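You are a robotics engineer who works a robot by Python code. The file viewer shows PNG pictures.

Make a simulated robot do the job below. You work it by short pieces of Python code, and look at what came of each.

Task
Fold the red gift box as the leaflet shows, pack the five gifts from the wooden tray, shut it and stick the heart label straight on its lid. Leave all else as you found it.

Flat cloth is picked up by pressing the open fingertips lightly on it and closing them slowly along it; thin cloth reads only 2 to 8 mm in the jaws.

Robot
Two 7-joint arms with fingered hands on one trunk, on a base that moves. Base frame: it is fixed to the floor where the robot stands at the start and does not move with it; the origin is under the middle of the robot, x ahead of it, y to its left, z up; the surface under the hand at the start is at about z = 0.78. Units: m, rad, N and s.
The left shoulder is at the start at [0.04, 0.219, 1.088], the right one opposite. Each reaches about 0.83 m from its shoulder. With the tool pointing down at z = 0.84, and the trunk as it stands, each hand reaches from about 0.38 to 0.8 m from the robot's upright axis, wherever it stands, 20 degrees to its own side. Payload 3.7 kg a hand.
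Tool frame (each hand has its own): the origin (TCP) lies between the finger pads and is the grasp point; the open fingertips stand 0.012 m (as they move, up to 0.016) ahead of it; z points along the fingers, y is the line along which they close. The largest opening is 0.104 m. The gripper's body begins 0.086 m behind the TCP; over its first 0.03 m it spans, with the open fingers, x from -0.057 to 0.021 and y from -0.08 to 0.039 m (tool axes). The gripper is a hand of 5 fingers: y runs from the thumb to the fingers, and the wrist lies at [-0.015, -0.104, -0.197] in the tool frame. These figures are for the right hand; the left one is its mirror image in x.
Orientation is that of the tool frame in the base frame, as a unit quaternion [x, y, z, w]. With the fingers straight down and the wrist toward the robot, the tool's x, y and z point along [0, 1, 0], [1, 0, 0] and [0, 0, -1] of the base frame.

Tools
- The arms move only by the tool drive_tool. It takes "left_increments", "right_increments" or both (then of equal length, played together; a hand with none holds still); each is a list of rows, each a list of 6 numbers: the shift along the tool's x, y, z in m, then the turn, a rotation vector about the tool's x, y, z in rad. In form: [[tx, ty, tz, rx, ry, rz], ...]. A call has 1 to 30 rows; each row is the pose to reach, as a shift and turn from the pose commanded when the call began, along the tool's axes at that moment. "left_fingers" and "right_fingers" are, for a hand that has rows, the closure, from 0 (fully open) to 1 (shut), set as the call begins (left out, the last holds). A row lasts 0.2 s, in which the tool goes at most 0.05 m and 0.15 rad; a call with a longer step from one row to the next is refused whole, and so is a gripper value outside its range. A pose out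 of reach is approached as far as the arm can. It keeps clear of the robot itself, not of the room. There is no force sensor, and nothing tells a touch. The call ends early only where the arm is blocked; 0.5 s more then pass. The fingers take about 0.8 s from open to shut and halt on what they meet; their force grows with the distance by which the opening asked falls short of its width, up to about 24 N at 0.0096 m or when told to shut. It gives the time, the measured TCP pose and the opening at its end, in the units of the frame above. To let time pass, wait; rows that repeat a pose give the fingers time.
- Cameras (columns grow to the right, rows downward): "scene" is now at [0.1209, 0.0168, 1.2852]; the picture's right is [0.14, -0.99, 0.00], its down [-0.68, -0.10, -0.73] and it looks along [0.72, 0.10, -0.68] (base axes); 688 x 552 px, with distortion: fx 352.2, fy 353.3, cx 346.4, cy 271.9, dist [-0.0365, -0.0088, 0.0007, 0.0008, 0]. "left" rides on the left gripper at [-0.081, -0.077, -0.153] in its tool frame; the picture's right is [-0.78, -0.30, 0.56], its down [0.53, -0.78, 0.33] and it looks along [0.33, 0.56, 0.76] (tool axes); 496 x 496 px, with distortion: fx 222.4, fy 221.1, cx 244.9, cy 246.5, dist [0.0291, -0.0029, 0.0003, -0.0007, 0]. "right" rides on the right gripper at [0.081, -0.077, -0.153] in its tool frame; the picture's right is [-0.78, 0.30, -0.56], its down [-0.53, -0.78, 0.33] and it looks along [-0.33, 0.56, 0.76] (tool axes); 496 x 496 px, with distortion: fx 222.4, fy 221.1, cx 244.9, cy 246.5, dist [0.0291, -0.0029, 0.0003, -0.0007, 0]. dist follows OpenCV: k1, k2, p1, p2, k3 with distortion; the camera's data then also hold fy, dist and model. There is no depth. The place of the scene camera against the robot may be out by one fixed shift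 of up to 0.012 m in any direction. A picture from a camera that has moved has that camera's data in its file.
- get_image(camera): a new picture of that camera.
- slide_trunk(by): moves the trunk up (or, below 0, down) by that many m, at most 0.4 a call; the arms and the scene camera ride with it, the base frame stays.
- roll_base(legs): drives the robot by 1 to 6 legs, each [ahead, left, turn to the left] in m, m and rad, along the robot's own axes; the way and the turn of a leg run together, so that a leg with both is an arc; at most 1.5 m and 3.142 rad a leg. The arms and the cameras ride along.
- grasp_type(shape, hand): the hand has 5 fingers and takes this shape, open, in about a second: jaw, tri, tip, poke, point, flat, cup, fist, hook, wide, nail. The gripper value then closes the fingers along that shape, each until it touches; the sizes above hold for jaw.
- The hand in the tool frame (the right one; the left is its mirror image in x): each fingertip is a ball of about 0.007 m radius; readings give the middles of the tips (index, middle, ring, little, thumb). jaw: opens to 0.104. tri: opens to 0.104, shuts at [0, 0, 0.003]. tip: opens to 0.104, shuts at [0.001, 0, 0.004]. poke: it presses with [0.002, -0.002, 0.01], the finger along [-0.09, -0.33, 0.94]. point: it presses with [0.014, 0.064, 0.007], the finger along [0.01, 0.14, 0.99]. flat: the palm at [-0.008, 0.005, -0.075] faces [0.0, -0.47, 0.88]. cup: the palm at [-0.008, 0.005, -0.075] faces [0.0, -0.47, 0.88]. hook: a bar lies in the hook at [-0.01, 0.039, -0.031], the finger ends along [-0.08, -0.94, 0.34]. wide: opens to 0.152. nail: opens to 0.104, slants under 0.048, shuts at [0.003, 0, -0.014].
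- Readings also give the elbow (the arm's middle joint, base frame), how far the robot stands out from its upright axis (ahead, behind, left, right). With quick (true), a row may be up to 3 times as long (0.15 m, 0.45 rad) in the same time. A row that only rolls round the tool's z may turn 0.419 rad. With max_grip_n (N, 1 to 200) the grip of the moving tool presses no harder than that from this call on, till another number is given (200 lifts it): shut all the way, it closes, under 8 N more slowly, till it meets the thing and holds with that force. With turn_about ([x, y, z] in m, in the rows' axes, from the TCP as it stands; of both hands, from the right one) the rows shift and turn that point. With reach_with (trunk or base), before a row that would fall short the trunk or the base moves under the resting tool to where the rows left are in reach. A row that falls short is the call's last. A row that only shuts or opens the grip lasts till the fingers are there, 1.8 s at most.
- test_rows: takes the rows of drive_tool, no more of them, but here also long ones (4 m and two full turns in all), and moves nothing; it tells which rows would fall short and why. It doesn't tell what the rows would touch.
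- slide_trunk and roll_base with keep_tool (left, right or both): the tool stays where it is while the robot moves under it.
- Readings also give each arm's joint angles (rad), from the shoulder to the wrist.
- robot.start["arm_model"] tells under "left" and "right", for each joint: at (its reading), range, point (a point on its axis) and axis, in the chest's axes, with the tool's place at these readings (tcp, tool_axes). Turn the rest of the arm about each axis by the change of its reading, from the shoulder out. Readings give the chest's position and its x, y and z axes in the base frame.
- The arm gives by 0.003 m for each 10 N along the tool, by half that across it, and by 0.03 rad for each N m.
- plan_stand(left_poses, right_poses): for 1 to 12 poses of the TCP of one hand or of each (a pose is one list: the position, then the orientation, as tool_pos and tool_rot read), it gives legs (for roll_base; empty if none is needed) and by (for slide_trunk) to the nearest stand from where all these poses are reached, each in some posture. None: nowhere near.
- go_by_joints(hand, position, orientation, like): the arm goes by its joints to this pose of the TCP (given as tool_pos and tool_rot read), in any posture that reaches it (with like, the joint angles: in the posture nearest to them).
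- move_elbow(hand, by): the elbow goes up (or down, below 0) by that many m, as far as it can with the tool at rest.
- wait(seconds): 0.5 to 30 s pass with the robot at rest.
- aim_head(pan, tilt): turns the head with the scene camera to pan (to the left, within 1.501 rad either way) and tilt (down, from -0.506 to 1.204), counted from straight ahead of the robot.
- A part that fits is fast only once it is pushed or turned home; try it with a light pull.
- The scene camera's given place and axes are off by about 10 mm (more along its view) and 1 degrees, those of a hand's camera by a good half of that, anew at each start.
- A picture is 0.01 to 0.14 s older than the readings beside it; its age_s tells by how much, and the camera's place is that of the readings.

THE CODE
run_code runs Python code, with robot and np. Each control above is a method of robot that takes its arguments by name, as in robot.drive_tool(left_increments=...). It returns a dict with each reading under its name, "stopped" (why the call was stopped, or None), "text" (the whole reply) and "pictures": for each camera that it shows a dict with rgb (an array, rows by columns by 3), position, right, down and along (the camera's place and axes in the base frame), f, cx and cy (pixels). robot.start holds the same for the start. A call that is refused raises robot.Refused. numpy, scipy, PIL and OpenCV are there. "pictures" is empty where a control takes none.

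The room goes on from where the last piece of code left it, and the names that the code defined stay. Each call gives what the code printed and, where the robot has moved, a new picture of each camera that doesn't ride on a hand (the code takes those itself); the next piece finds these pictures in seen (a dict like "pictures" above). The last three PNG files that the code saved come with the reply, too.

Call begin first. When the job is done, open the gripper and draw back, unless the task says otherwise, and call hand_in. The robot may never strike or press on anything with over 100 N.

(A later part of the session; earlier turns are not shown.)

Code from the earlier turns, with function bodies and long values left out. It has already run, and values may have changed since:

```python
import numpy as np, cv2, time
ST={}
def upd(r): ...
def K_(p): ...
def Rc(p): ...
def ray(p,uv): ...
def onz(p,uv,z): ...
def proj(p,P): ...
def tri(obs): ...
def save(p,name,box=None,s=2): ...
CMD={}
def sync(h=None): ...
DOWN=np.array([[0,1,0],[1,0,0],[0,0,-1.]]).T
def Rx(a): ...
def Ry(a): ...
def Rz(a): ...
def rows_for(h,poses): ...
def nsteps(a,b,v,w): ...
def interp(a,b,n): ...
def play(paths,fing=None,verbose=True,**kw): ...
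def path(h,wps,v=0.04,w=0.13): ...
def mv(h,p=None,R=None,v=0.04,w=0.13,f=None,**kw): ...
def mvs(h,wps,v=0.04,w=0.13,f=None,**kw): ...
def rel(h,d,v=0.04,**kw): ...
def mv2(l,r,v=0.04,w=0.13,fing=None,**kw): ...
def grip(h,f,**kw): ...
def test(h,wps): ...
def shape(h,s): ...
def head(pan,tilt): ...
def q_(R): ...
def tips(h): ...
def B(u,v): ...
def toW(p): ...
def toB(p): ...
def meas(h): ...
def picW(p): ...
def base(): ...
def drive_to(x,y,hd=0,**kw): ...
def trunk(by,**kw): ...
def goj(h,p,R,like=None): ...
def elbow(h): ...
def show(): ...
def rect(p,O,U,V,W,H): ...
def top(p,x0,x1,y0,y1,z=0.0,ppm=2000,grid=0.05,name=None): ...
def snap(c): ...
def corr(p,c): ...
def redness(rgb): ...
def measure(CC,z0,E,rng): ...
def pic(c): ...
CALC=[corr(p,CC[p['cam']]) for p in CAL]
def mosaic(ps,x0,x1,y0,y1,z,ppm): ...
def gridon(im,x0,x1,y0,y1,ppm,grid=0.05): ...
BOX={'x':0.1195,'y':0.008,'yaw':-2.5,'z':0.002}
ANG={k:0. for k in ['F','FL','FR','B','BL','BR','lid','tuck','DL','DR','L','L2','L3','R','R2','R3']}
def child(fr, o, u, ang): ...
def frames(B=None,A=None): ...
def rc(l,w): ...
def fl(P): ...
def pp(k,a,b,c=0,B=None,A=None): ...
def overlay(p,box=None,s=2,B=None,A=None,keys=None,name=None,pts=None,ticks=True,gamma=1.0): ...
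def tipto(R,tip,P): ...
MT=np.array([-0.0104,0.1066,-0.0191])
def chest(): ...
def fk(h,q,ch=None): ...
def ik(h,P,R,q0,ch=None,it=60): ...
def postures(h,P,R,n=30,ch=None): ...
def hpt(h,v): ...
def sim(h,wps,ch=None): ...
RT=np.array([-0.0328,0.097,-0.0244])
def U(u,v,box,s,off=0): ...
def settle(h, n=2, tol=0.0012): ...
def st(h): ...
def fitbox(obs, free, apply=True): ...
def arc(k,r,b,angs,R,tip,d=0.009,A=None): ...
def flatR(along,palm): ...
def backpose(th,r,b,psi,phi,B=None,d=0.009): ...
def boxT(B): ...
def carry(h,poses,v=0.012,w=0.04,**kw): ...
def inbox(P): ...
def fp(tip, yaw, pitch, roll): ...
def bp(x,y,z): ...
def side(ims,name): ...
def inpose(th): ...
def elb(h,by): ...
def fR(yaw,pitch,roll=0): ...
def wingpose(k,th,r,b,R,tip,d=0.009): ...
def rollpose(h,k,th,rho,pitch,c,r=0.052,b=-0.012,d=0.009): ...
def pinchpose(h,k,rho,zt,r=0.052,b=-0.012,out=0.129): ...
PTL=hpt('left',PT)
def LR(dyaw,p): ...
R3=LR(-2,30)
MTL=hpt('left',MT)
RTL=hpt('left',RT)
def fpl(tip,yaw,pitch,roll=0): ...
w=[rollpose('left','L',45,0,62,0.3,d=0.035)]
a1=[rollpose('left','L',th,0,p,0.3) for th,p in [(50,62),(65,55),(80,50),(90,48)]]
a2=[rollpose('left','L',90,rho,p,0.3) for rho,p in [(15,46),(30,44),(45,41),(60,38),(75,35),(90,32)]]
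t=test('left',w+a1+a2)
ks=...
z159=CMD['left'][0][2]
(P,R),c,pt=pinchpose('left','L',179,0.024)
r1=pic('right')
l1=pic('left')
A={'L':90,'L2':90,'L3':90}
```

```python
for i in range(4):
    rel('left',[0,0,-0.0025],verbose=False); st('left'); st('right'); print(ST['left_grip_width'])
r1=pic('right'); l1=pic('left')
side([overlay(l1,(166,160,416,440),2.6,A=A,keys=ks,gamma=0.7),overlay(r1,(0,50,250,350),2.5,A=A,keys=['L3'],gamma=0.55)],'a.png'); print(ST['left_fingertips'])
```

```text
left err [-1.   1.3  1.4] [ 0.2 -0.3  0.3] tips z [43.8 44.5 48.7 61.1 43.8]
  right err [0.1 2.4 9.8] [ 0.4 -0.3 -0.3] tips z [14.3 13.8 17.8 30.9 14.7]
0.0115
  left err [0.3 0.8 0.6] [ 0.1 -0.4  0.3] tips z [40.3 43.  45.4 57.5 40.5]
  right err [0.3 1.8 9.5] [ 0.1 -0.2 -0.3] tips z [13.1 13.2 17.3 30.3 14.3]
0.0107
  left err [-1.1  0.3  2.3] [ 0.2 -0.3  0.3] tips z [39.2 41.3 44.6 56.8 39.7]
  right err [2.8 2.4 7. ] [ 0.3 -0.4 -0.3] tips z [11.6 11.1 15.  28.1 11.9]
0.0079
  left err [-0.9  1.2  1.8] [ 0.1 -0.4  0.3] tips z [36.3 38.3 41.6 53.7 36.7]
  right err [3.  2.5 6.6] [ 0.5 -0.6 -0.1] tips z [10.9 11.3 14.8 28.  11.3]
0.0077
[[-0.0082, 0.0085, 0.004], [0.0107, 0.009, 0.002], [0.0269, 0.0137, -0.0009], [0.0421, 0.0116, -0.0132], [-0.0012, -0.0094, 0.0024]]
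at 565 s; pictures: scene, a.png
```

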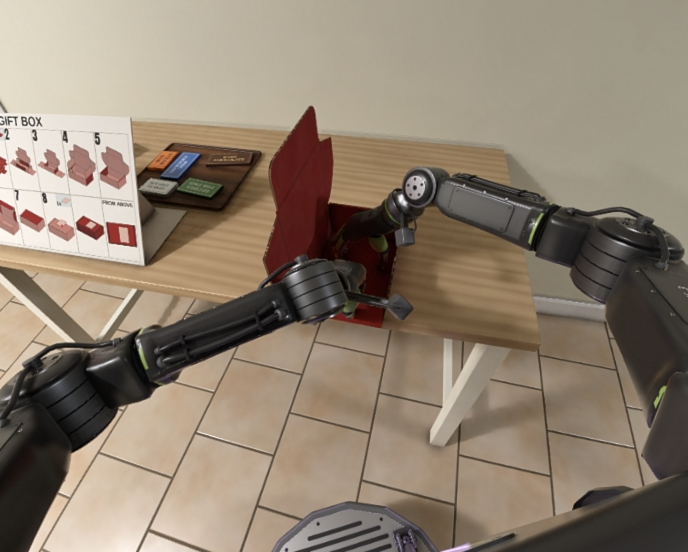

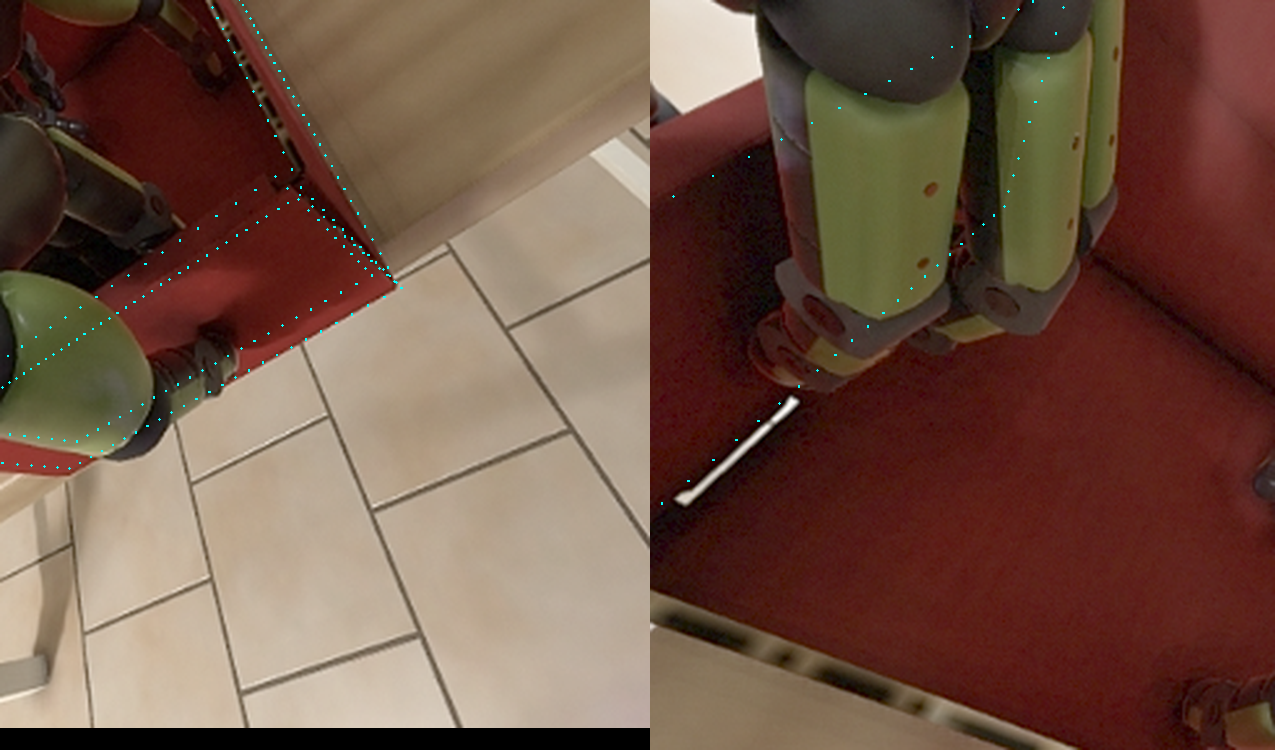

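```python
for i in range(2):
    rel('left',[0,0,-0.0025],verbose=False); st('left'); print(ST['left_grip_width'])
rel('left',[0,0,0.003],verbose=False)
for c in (0.9,0.82,0.65): grip('left',c,verbose=False)
rel('left',[0,0,0.075],v=0.015)
mv('left',CMD['left'][0]+[-0.08,0.03,0.0],Rz(-10)@Ry(-15)@DOWN,v=0.025)
ANG.update(L=90,L2=90,L3=90,FL=90,BL=90)
s1=pic('scene'); r1=pic('right'); l2=pic('left')
side([overlay(l2,(166,100,446,440),2.3,keys=[],gamma=0.7),overlay(r1,(0,0,300,350),2.3,keys=[],gamma=0.55),overlay(s1,(220,180,420,400),3,keys=['F','B','L'])],'a.png')
```

```text
left err [-0.4 -0.5  4.1] [ 0.1 -0.4  0.1] tips z [35.9 38.1 41.4 53.5 37. ]
0.0075
  left err [-0.2 -0.6  6.2] [ 0.1 -0.6  0.1] tips z [35.5 37.7 41.  53.1 36.5]
0.0075
left at [-0.0259 -0.1392  0.1139] err mm [ 1. -0.  3.] rot err deg [ 0.2 -0.5  0.4] w 0.0375
left at [-0.1059 -0.1077  0.1153] err mm [0.9 1.6 4.4] rot err deg [ 0.1 -0.5  0.3] w 0.0375
at 574 s; pictures: scene, a.png
```

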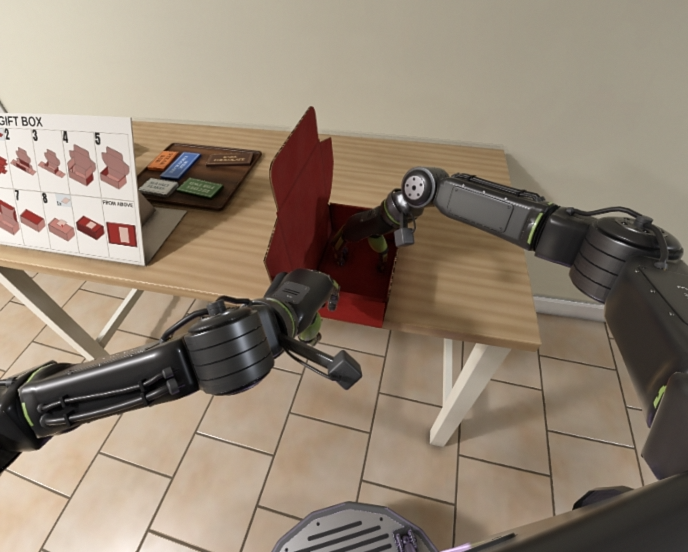

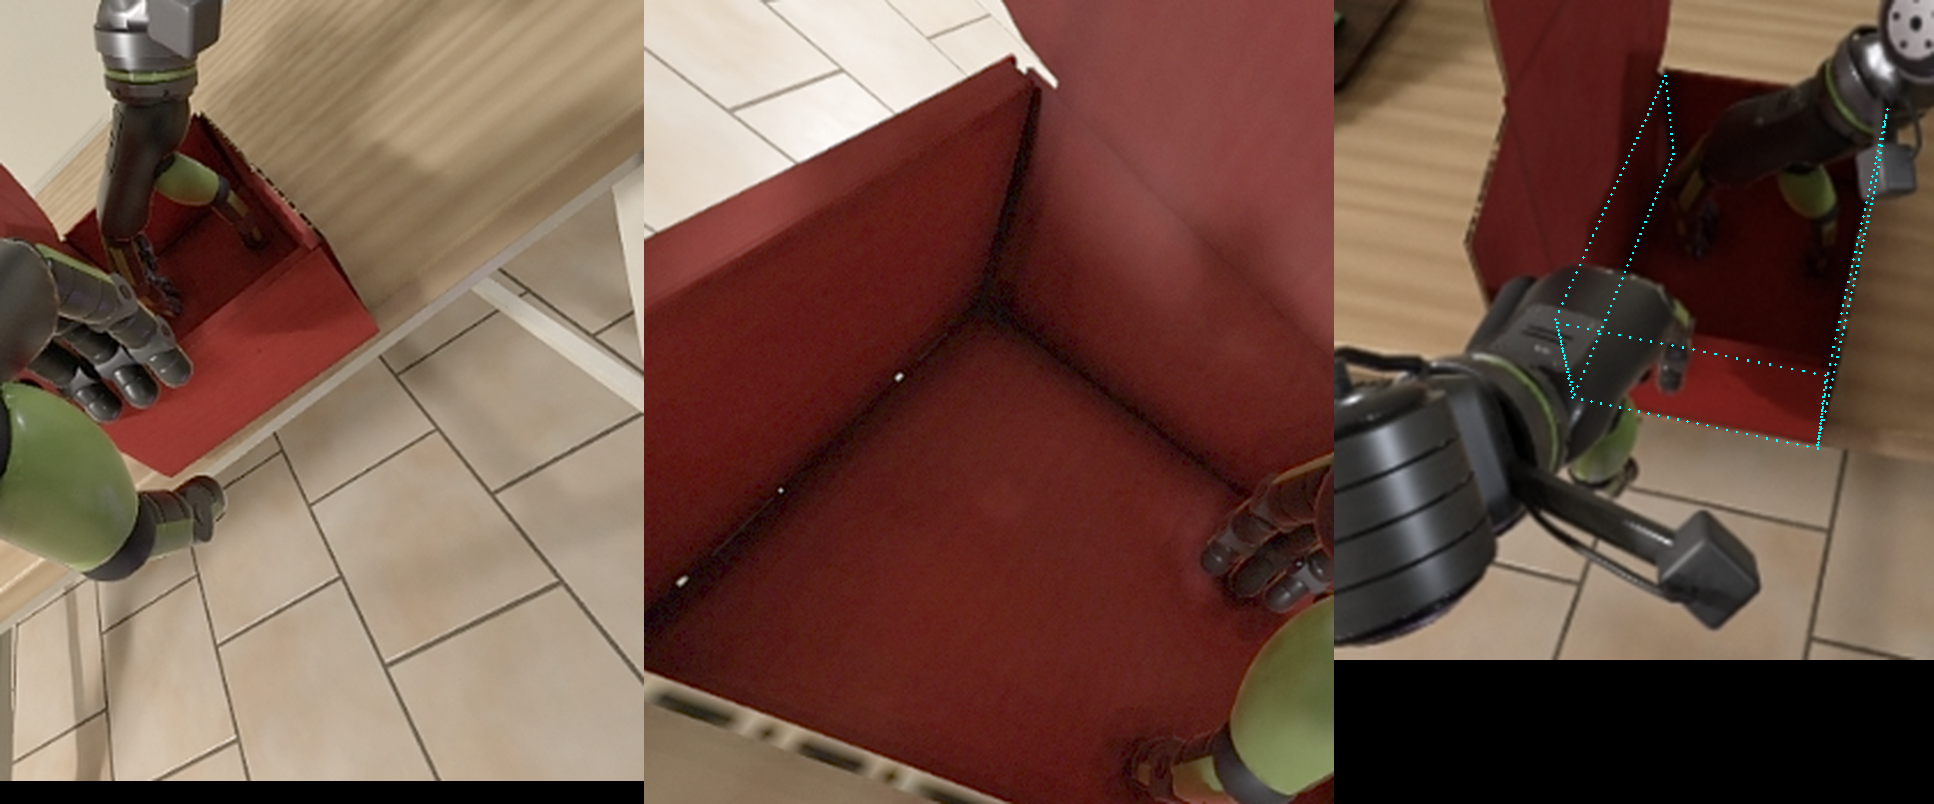

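```python
mv('left',[-0.26,0.18,0.12],Rz(10)@DOWN)
mv('right',bp(-0.014,-0.02,0.11),v=0.02)
mv('right',bp(-0.08,0.01,0.11),Rz(BOX['yaw'])@DOWN,f=0.6); settle('right')
mv('right',bp(-0.08,0.01,0.05),v=0.015); grip('right',1)
carry('right',[(BOX['x'],BOX['y'],BOX['yaw'],0.002),(0.14,-0.15,70,0.001),(0.15,-0.2,-3,0.0)])
grip('right',0.6); rel('right',[0,0,0.07],v=0.02)
mv('right',[-0.05,-0.42,0.2],Rz(30)@DOWN)
head(-0.35,0.8)
s=pic('scene'); overlay(s,(180,60,520,360),3,name='a.png'); show()
```

```text
left at [-0.2612  0.1787  0.1197] err mm [-1.2 -1.3 -0.3] rot err deg [-0.  -0.3  0.5] w 0.0375
right at [ 0.1063 -0.1394  0.1098] err mm [-1.6  1.1 -0.2] rot err deg [-0.4 -0.  -0. ] w 0.0666
right at [ 0.0723 -0.2017  0.111 ] err mm [-0.8  2.3  1. ] rot err deg [-0.3  0.1 -0. ] w 0.0411
right at [ 0.073  -0.2043  0.0503] err mm [-0.  -0.3  0.3] rot err deg [ 0.1  0.1 -0.1] w 0.0414
right at [ 0.0728 -0.2045  0.0505] err mm [-0.2 -0.6  0.5] rot err deg [ 0.1 -0.   0.1] w 0.0019
right at [ 0.0701 -0.1851  0.0495] err mm [-0.5  0.7 -0.5] rot err deg [-0.2  0.   0.2] w 0.0001
right at [ 0.0701 -0.1855  0.0494] err mm [-0.5  0.4 -0.6] rot err deg [-0.2  0.   0.1] w 0.0411
right at [ 0.0695 -0.1862  0.1208] err mm [-1.1 -0.4  0.8] rot err deg [-0.2  0.   0.1] w 0.0411
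right at [-0.0512 -0.42    0.1977] err mm [-1.2 -0.  -2.3] rot err deg [-0.1 -0.2 -0.1] w 0.0411
left [-0.2622  0.177   0.1206] J [0.953, 1.442, -1.141, 2.382, 0.922, -1.014, 0.829] elb [-0.6369  0.2971  0.3451] jaw 0.0375
right [-0.0511 -0.4199  0.1977] J [1.164, 1.923, -1.141, 2.45, 1.346, -0.929, 0.593] elb [-0.3133 -0.7199  0.4174] jaw 0.0411
base [-0.498  -0.2251 24.8626] chest [-0.4945 -0.2269  0.37  ]
at 602 s; pictures: scene, a.png
```

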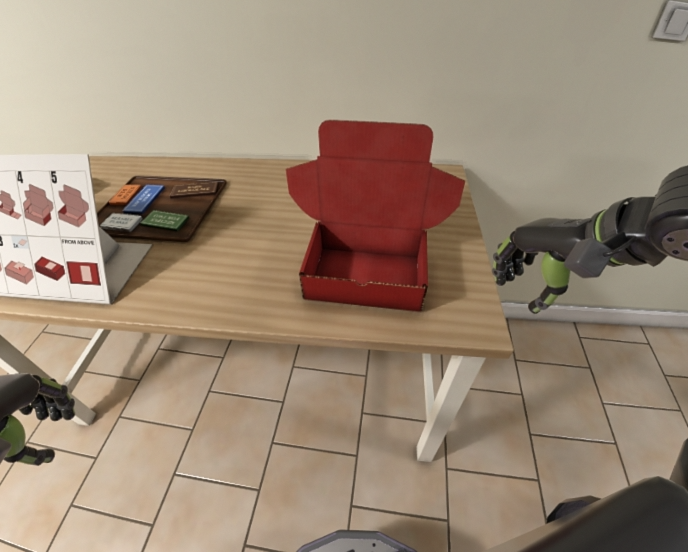

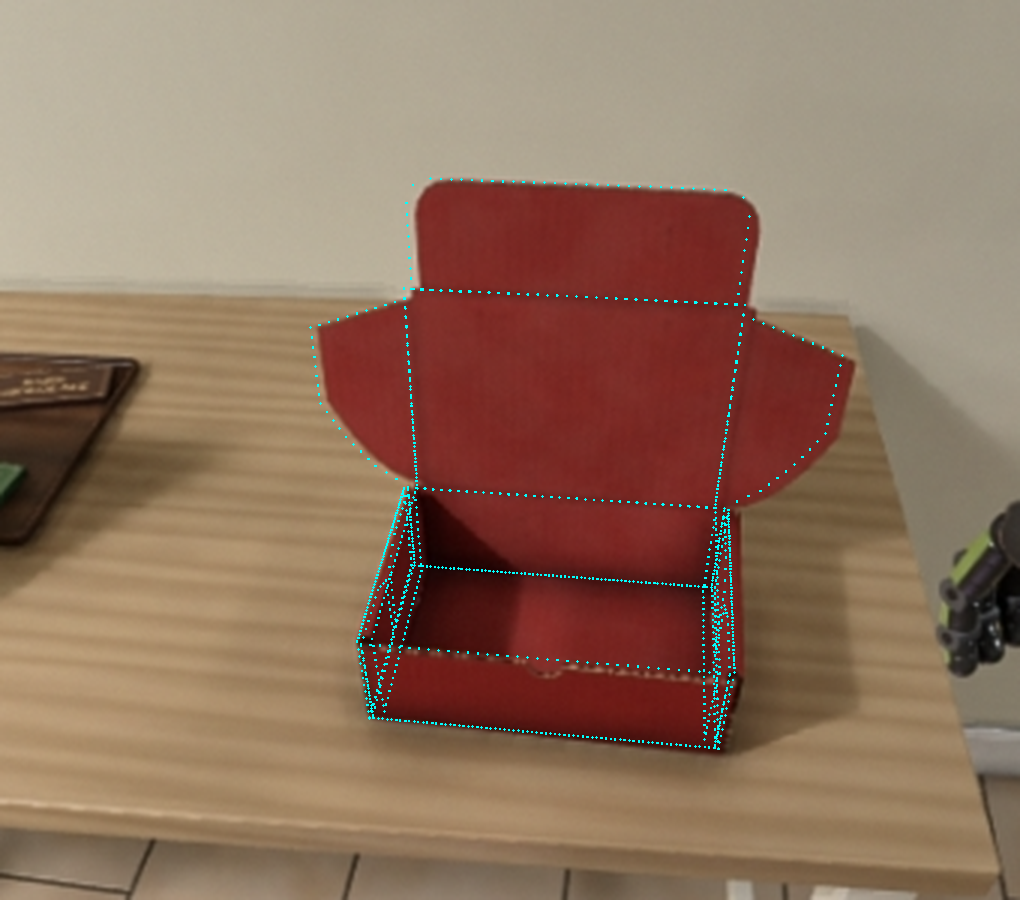

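```python
b=(180,60)
fitbox([(s,'base',-0.0785,0.1185,U(371,719,b,3)),(s,'base',-0.0785,-0.1185,U(727,753,b,3)),(s,'DL',0.066,-0.123,U(317,325,b,3)),(s,'DR',0.066,0.123,U(854,362,b,3)),(s,'F',0.0745,0,U(545,665,b,3))],['x','y','yaw','lid'])
trunk(0.07)
for h,P,Rr in [('right',[0.0,-0.5,0.25],Rz(150)@Ry(-15)@DOWN),('left',[-0.15,0.12,0.2],Rz(-140)@Ry(-15)@DOWN),('left',[-0.2,0.15,0.2],Rz(-120)@Ry(-25)@DOWN),('left',[-0.22,0.1,0.25],Rz(-110)@Ry(-35)@DOWN)]:
    print(h,test(h,[(P,Rr)])[:200])
```

```text
{'x': 0.1464, 'y': -0.204, 'yaw': -3.9985, 'lid': -2.7401} res px [ 0.8  0.1 -1.4  0.7  0.7  1.  -0.5 -0.4  0.4 -0.6]
chest [-0.4937 -0.226   0.441 ] None
right every row is in reach
right fingertips at the last pose, as now bent (base frame): [[0.634, -0.719, 1.034], [0.637, -0.702, 1.034], [0.641, -0.686, 1.038], [0.645, -0.671, 1.05], [0.69, -0.723, 1.02]]
left every row is in reach
left fingertips at the last pose, as now bent (base frame): [[0.291, -0.205, 0.983], [0.306, -0.214, 0.983], [0.32, -0.222, 0.987], [0.334, -0.229, 0.999], [0.321, -0.165, 0.971]
left every row is in reach
left fingertips at the last pose, as now bent (base frame): [[0.241, -0.198, 0.987], [0.258, -0.201, 0.987], [0.275, -0.203, 0.991], [0.29, -0.203, 1.003], [0.255, -0.153, 0.967]
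left every row is in reach
left fingertips at the last pose, as now bent (base frame): [[0.243, -0.252, 1.041], [0.26, -0.252, 1.041], [0.277, -0.251, 1.045], [0.292, -0.245, 1.056], [0.25, -0.209, 1.013]]
at 604 s; pictures: scene
```

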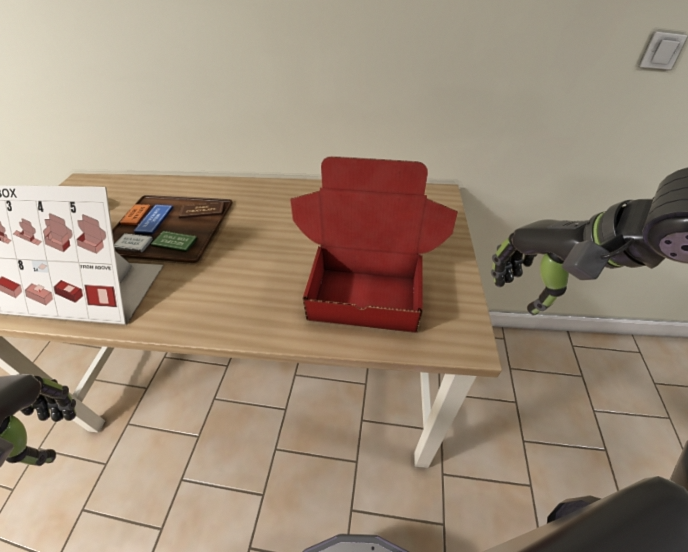

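```python
mv('left',[-0.24,0.16,0.2],Rz(-125)@Ry(-20)@DOWN); l=pic('left')
bb=base(); pts=[]
for z in (-0.5,-0.3,-0.1,0,0.1,0.2,0.3):
    for f in (0.1,0.2,0.3): pts.append(np.array([bb[0],bb[1],z])+Rz(bb[2])@[f,0,0])
overlay(l,None,2,pts=np.array(pts),keys=[],name='a.png'); show()
```

```text
left at [-0.2407  0.1642  0.2012] err mm [-0.7  4.2  1.2] rot err deg [ 0.2  0.1 -0.2] w 0.0375
left [-0.2407  0.1642  0.2012] J [1.299, 0.77, -1.393, 1.236, 2.264, -2.011, -1.988] elb [-0.4266  0.2756  0.3773] jaw 0.0375
right [-0.0494 -0.4193  0.2658] J [1.196, 1.918, -1.166, 2.452, 1.342, -0.941, 0.593] elb [-0.3101 -0.7187  0.4815] jaw 0.0411
base [-0.498  -0.2251 24.8626] chest [-0.4925 -0.226   0.4389]
at 609 s; pictures: scene, a.png
```

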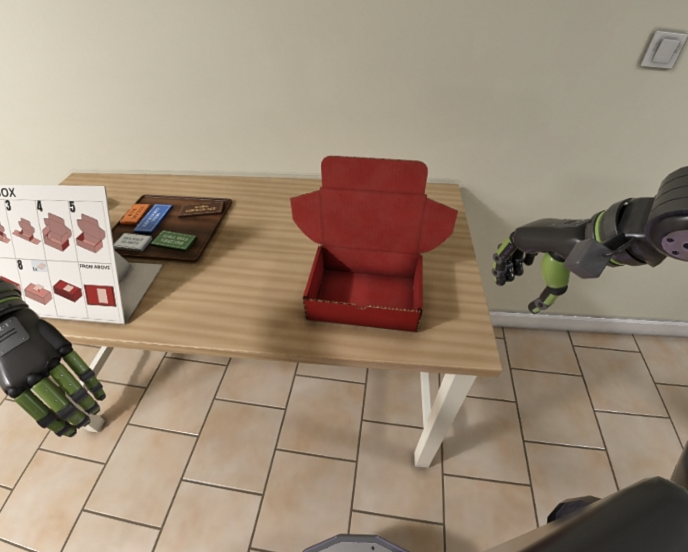

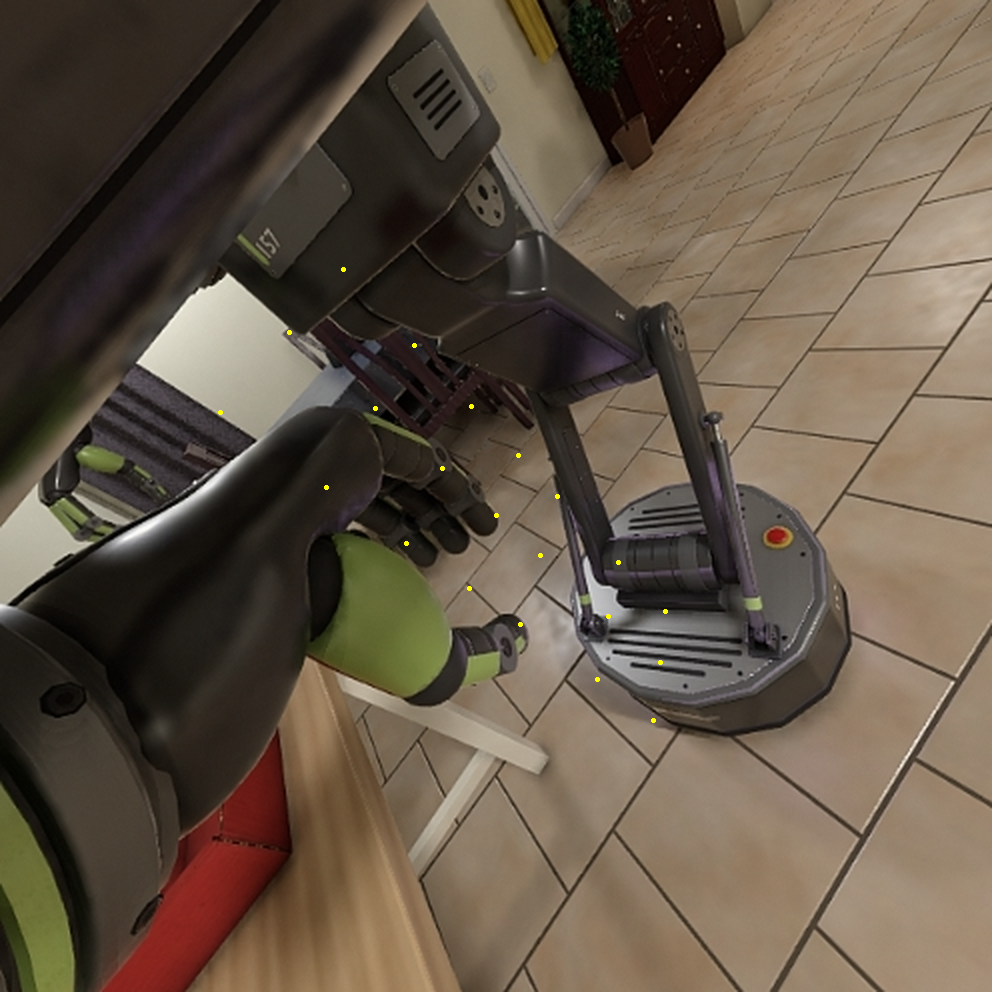

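```python
def rob(x,y,z,yaw=0,pitch=0):
    b=base(); return np.array([b[0],b[1],0])+Rz(b[2])@[x,y,0]+[0,0,z], Rz(b[2]+yaw)@Ry(-pitch)@DOWN
mvs('left',[([-0.28,0.22,0.2],Rz(-40)@DOWN),rob(0.25,0.52,0.25,10)])
mvs('right',[rob(0.45,-0.33,0.33,10)]); elb('right',-0.1)
drive_to(-0.498,-0.225,35); drive_to(-0.45,0.33,35)
head(0.0,0.9); s=pic('scene'); show()
```

```text
left at [-0.4908  0.3526  0.2489] err mm [-1.   0.8 -1.1] rot err deg [ 0.1 -0.1 -0.4] w 0.0375
right at [ 0.0476 -0.3337  0.3293] err mm [-1.4  1.6 -0.7] rot err deg [-0.1  0.1 -0. ] w 0.0411
right J [0.745, 1.011, -0.166, 2.066, 1.147, -1.742, 0.396] [-0.1355 -0.594   0.3258] None
base [-0.4931 -0.227  35.0612] None
base [-0.4551  0.3349 34.7175] None
left [-0.5487  0.9077  0.2503] J [1.155, 2.288, -1.393, 2.176, 1.658, -0.661, 0.096] elb [-0.8373  0.6457  0.5232] jaw 0.0375
right [0.0989 0.3214 0.3287] J [0.749, 1.012, -0.169, 2.066, 1.147, -1.74, 0.396] elb [-0.0359  0.0352  0.33  ] jaw 0.0411
base [-0.4551  0.3349 34.7175] chest [-0.454   0.3338  0.4411]
at 624 s; pictures: scene
```

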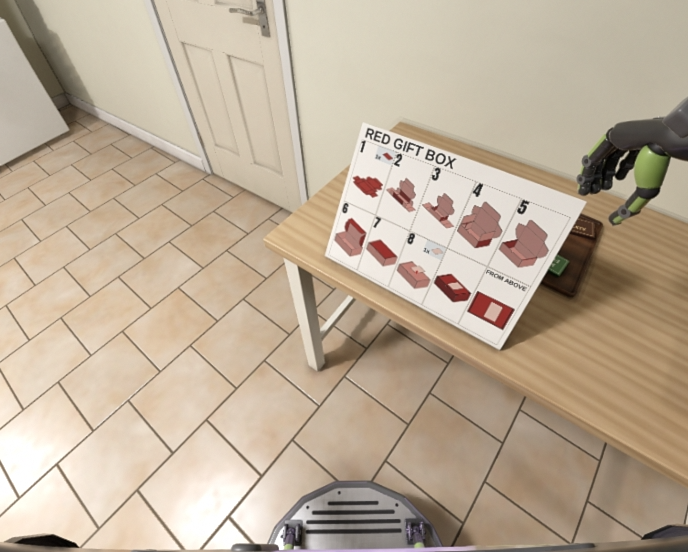

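```python
mv('right',[0.09,0.31,0.37],Rz(60)@DOWN)
drive_to(-0.21,0.36,35)
head(-0.45,0.95); s=pic('scene'); r=pic('right'); T=[s,r]; show()
save(r,'a.png',s=2)
```

```text
right at [0.09   0.31   0.3705] err mm [-0.   0.   0.5] rot err deg [ 0.1 -0.   0. ] w 0.0411
base [-0.2071  0.3627 35.2331] None
left [-0.3026  0.9336  0.2498] J [1.155, 2.288, -1.391, 2.176, 1.66, -0.663, 0.094] elb [-0.5862  0.6689  0.5186] jaw 0.0375
right [0.337  0.3371 0.3712] J [0.873, 1.073, -0.169, 1.97, 1.405, -1.749, 0.15] elb [0.2175 0.0524 0.3549] jaw 0.0411
base [-0.2072  0.3626 35.2331] chest [-0.2066  0.3626  0.4398]
at 628 s; pictures: scene, a.png
```

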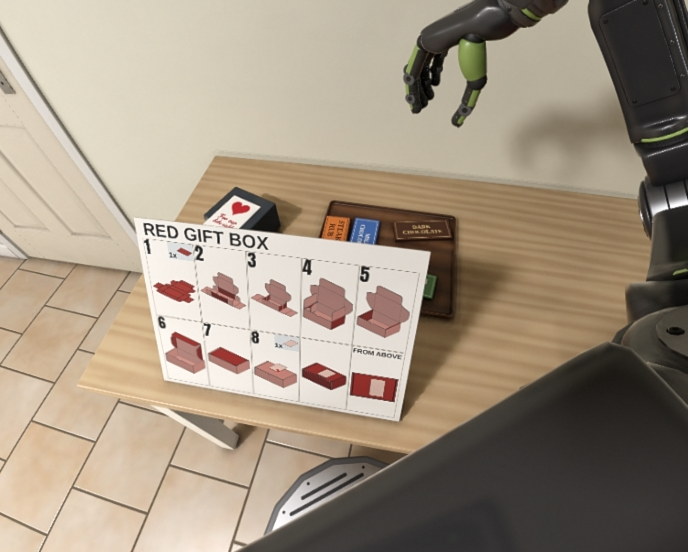

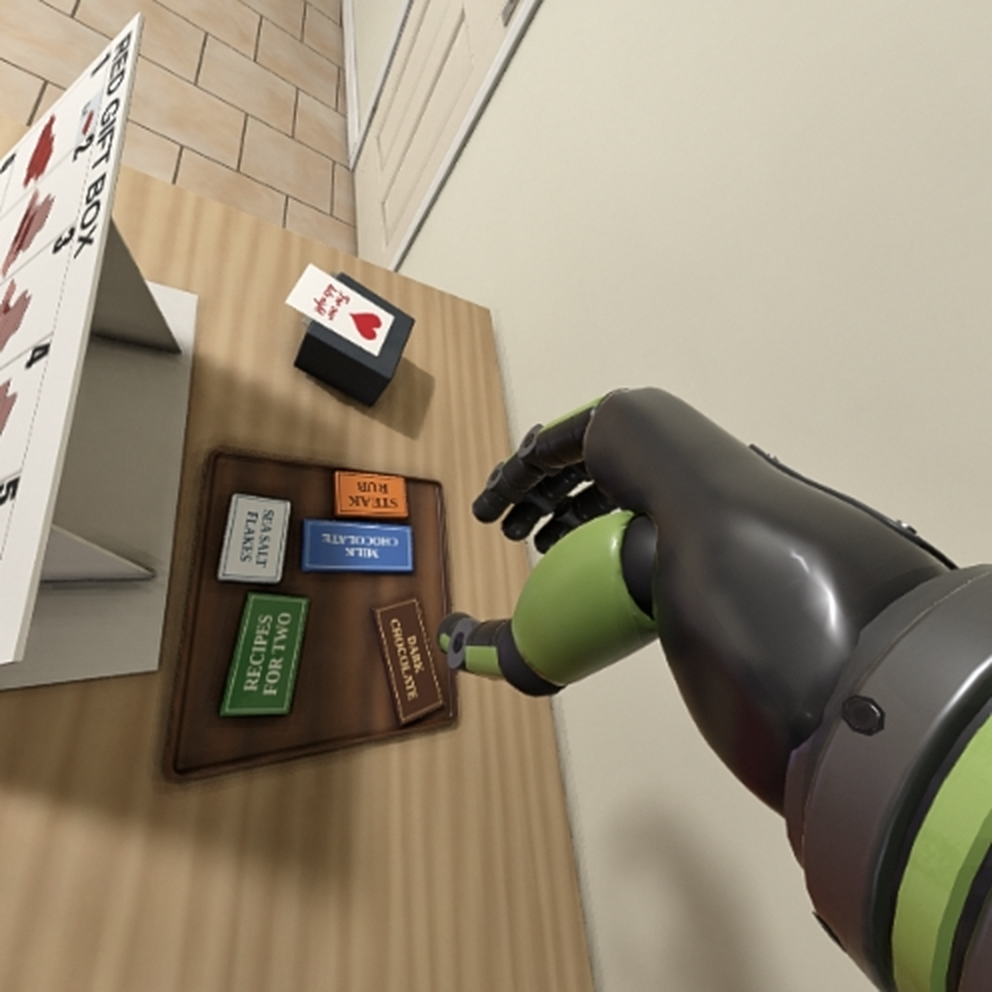

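```python
wv=[([0.42,0.40,0.22],Rz(60)@Ry(10)@DOWN),([0.42,0.32,0.12],Rz(95)@DOWN),([0.46,0.52,0.14],Rz(65)@Ry(5)@DOWN)]
sim('right',wv)
T=T[1:]
for P,Rr in wv:
    t=test('right',[(P,Rr)])
    if not t.startswith('every'): print(t[:250]); continue
    mv('right',P,Rr); robot.wait(seconds=0.5); T.append(pic('right')); print(elbow('right'),ST['right_joint angles'])
side([overlay(t,None,1.33,keys=[]) for t in T[1:]],'a.png')
```

```text
err 0.000 q [ 0.87  0.81 -0.48  1.55  1.08 -1.57 -0.08] elb [0.23 0.13 0.31] wr [0.399 0.333 0.432] cam [0.325 0.398 0.384]
err 0.000 q [ 0.56  0.93 -0.32  1.32  1.53 -1.4  -1.07] elb [0.19 0.07 0.28] wr [0.444 0.217 0.317] cam [0.346 0.236 0.273]
err 0.000 q [ 0.97  0.49 -0.61  1.08  0.95 -1.26 -0.3 ] elb [0.23 0.23 0.29] wr [0.437 0.435 0.346] cam [0.36  0.497 0.299]
right at [0.4177 0.3977 0.2235] err mm [-2.3 -2.3  3.5] rot err deg [-0.1 -0.1  0.2] w 0.0411
[0.2334 0.1232 0.3099] [0.871, 0.826, -0.475, 1.564, 1.089, -1.58, -0.079]
right at [0.4181 0.3193 0.1215] err mm [-1.9 -0.7  1.5] rot err deg [ 0.1 -0.1 -0.2] w 0.0411
[0.1904 0.0667 0.2857] [0.546, 0.934, -0.309, 1.33, 1.529, -1.401, -1.065]
right at [0.4587 0.5193 0.1418] err mm [-1.3 -0.7  1.8] rot err deg [-0.  -0.2  0.2] w 0.0411
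[0.2308 0.2296 0.2916] [0.965, 0.494, -0.59, 1.091, 0.942, -1.279, -0.307]
at 635 s; pictures: scene, a.png
```

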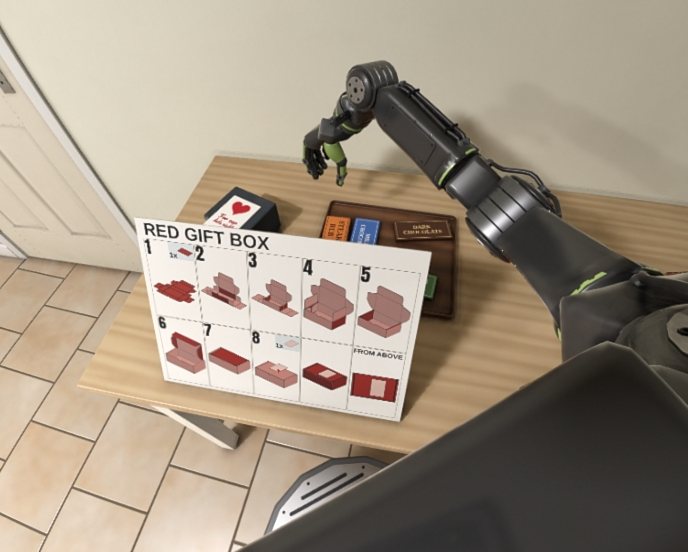

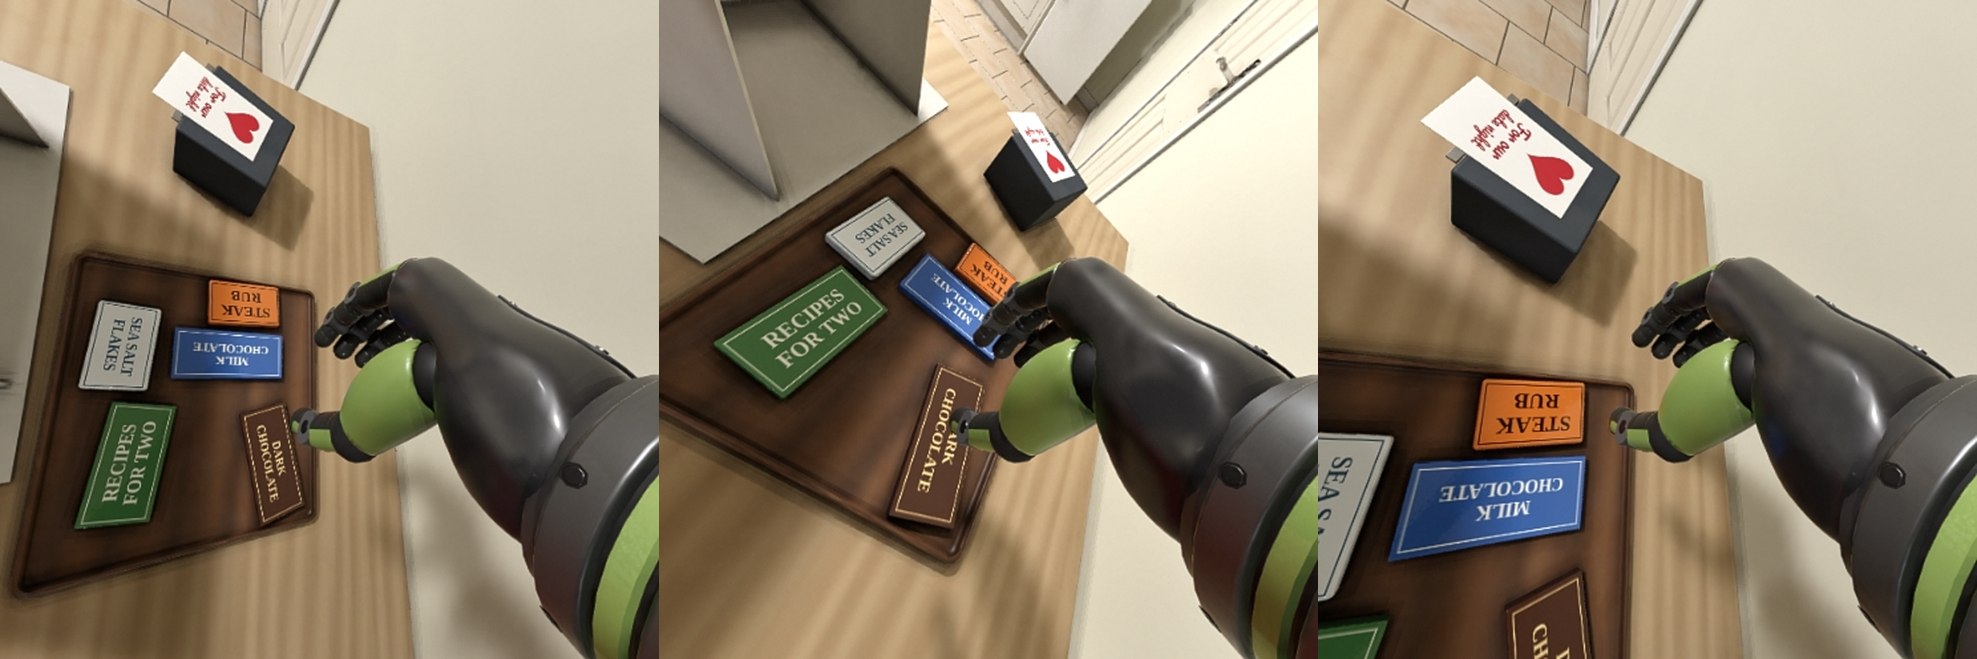

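```python
def height(views,cx,cy,hx,hy,zs,ppm=1500):
    sc=[]
    for z in zs:
        I=[rect(v,np.array([cx+hx,cy+hy,z]),np.array([0,-2*hy,0.]),np.array([-2*hx,0,0.]),int(2*hy*ppm),int(2*hx*ppm)).astype(float).mean(2) for v in views]
        I=[cv2.GaussianBlur(i,(0,0),1.2)-cv2.GaussianBlur(i,(0,0),8) for i in I]; I=[(i-i.mean())/i.std() for i in I]
        sc.append([(I[a]*I[b]).mean() for a in range(len(I)) for b in range(a)])
    sc=np.array(sc); return zs[sc.mean(1).argmax()],np.round(zs[sc.argmax(0)],4),np.round(sc.max(0),2)
zs=np.arange(0,0.05,0.0005)
for nm,uv,vs,h in [('book',(127,465),[0,1,2],(0.025,0.04)),('salt',(120,346),[0,1,2],(0.02,0.03)),('milk',(228,353),[0,1,3],(0.04,0.02)),('steak',(245,303),[0,1,3],(0.025,0.02)),('dark',(272,460),[0,1,2],(0.015,0.04))]:
    c=onz(T[1],np.array(uv)/1.33,0.02); print(nm,c,height([T[i] for i in vs],c[0],c[1],*h,zs))
c=onz(T[1],np.array((225,110))/1.33,0.085); print('label',c,height([T[0],T[1],T[3]],c[0],c[1],0.025,0.025,np.arange(0.05,0.13,0.0005)))
gridon(mosaic([T[1]],0.2,0.56,0.2,0.66,0.018,3000),0.2,0.56,0.2,0.66,3000,0.02).save('a.png')
```

```text
book [0.3109 0.3272 0.02  ] (np.float64(0.017), array([0.011 , 0.0175, 0.0175]), array([0.95, 0.39, 0.95]))
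salt [0.2968 0.4438 0.02  ] (np.float64(0.0205), array([0.0135, 0.021 , 0.0205]), array([0.92, 0.6 , 0.96]))
milk [0.4033 0.4371 0.02  ] (np.float64(0.0095), array([0.0085, 0.009 , 0.01  ]), array([0.89, 0.68, 0.7 ]))
steak [0.4238 0.5022 0.02  ] (np.float64(0.0115), array([0.01  , 0.0105, 0.0135]), array([0.87, 0.71, 0.73]))
dark [0.4565 0.3071 0.02  ] (np.float64(0.017), array([0.01  , 0.022 , 0.0175]), array([0.87, 0.6 , 0.88]))
label [0.3854 0.7139 0.085 ] (np.float64(0.07100000000000002), array([0.076 , 0.0705, 0.07  ]), array([0.87, 0.91, 0.89]))
at 635 s; pictures: a.png
```

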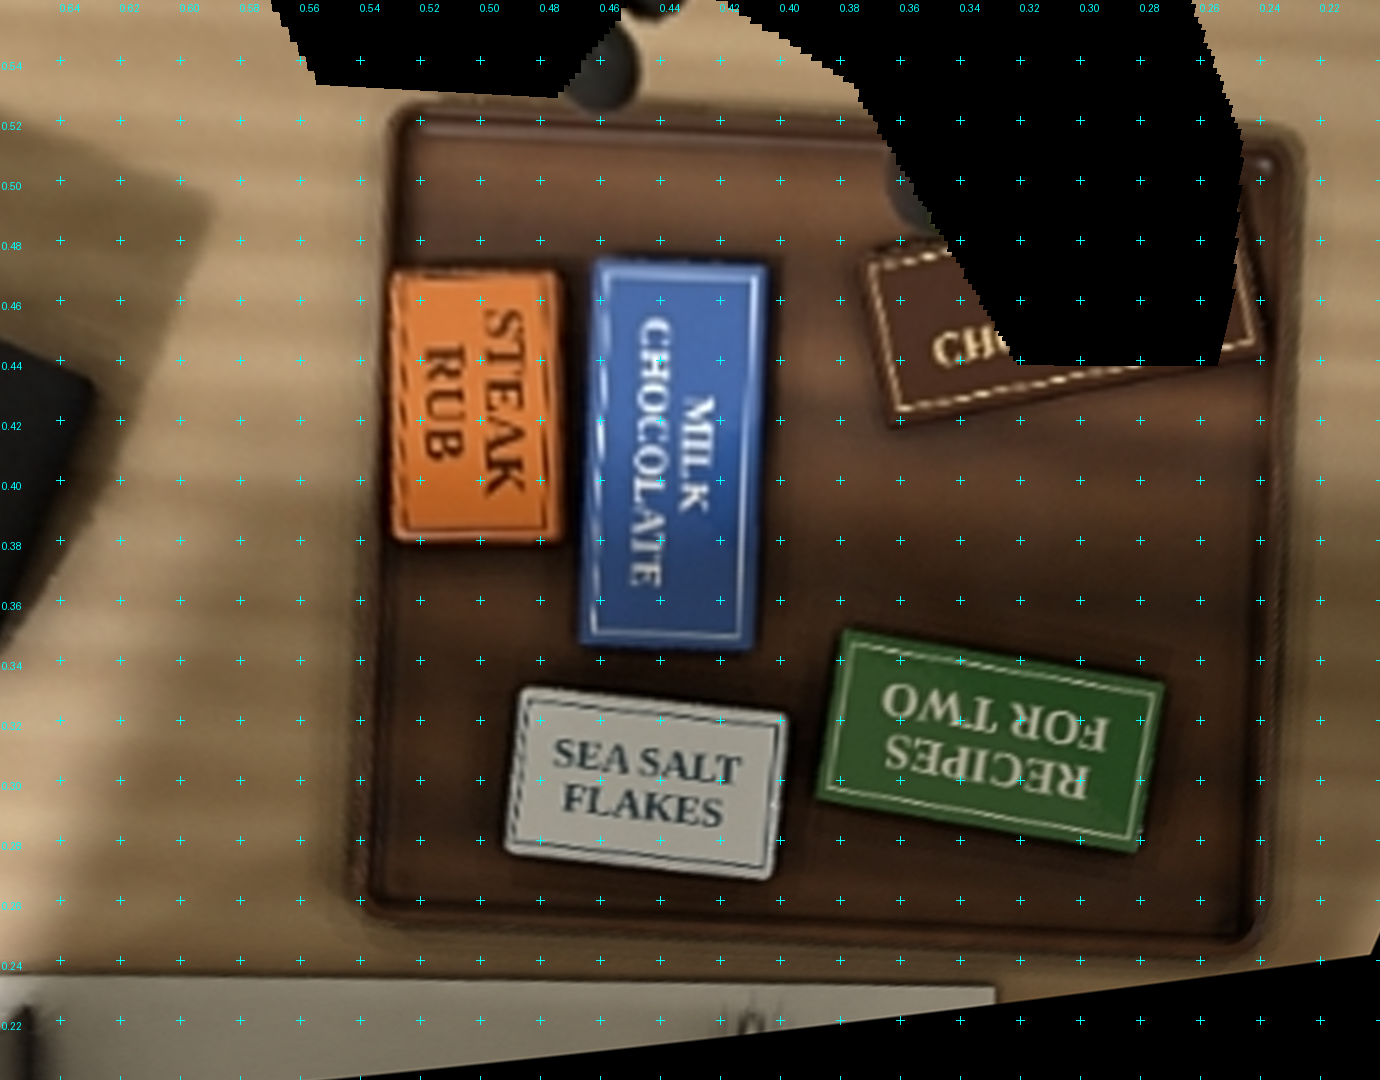

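```python
G0={'book':(0.313,0.33,0.02,0.035),'salt':(0.299,0.445,0.018,0.03),'milk':(0.41,0.438,0.04,0.018),'steak':(0.425,0.502,0.028,0.017),'dark':(0.458,0.305,0.015,0.04)}
V={'book':[CALC[2],CALC[3],CALC[15],T[1],T[2]],'salt':[CALC[2],CALC[11],CALC[15],T[1],T[2]],'milk':[CALC[2],CALC[11],CALC[15],T[1],T[3]],'steak':[CALC[2],CALC[11],CALC[15],T[1],T[3]],'dark':[CALC[2],CALC[3],T[0],T[1],T[2]]}
for k,g in G0.items(): print(k,*height(V[k],*g,np.arange(0,0.04,0.0005)))
side([overlay(T[2],(0,110,280,440),3.2,keys=[],gamma=0.6),overlay(T[3],(0,240,260,496),4,keys=[],gamma=0.6)],'a.png')
overlay(CALC[3],(0,0,280,160),5,keys=[],gamma=0.6,name='b.png')
```

```text
book 0.0145 [0.015  0.0165 0.0215 0.0145 0.0135 0.015  0.012  0.0335 0.0135 0.0175] [0.72 0.87 0.88 0.87 0.91 0.68 0.78 0.34 0.83 0.95]
salt 0.018000000000000002 [0.019  0.019  0.0215 0.018  0.0175 0.0185 0.017  0.0175 0.0165 0.0205] [0.91 0.83 0.84 0.89 0.91 0.71 0.65 0.46 0.84 0.96]
milk 0.014 [0.0125 0.014  0.018  0.015  0.014  0.0145 0.0135 0.013  0.014  0.0105] [0.82 0.83 0.77 0.86 0.81 0.7  0.73 0.77 0.53 0.71]
steak 0.0165 [0.0145 0.016  0.019  0.018  0.017  0.017  0.0165 0.016  0.0165 0.013 ] [0.86 0.81 0.73 0.82 0.75 0.59 0.71 0.75 0.45 0.69]
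dark 0.0145 [0.016  0.016  0.0155 0.0145 0.014  0.01   0.0105 0.0135 0.022  0.0175] [0.88 0.92 0.87 0.86 0.84 0.87 0.75 0.37 0.62 0.87]
at 635 s; pictures: a.png, b.png
```

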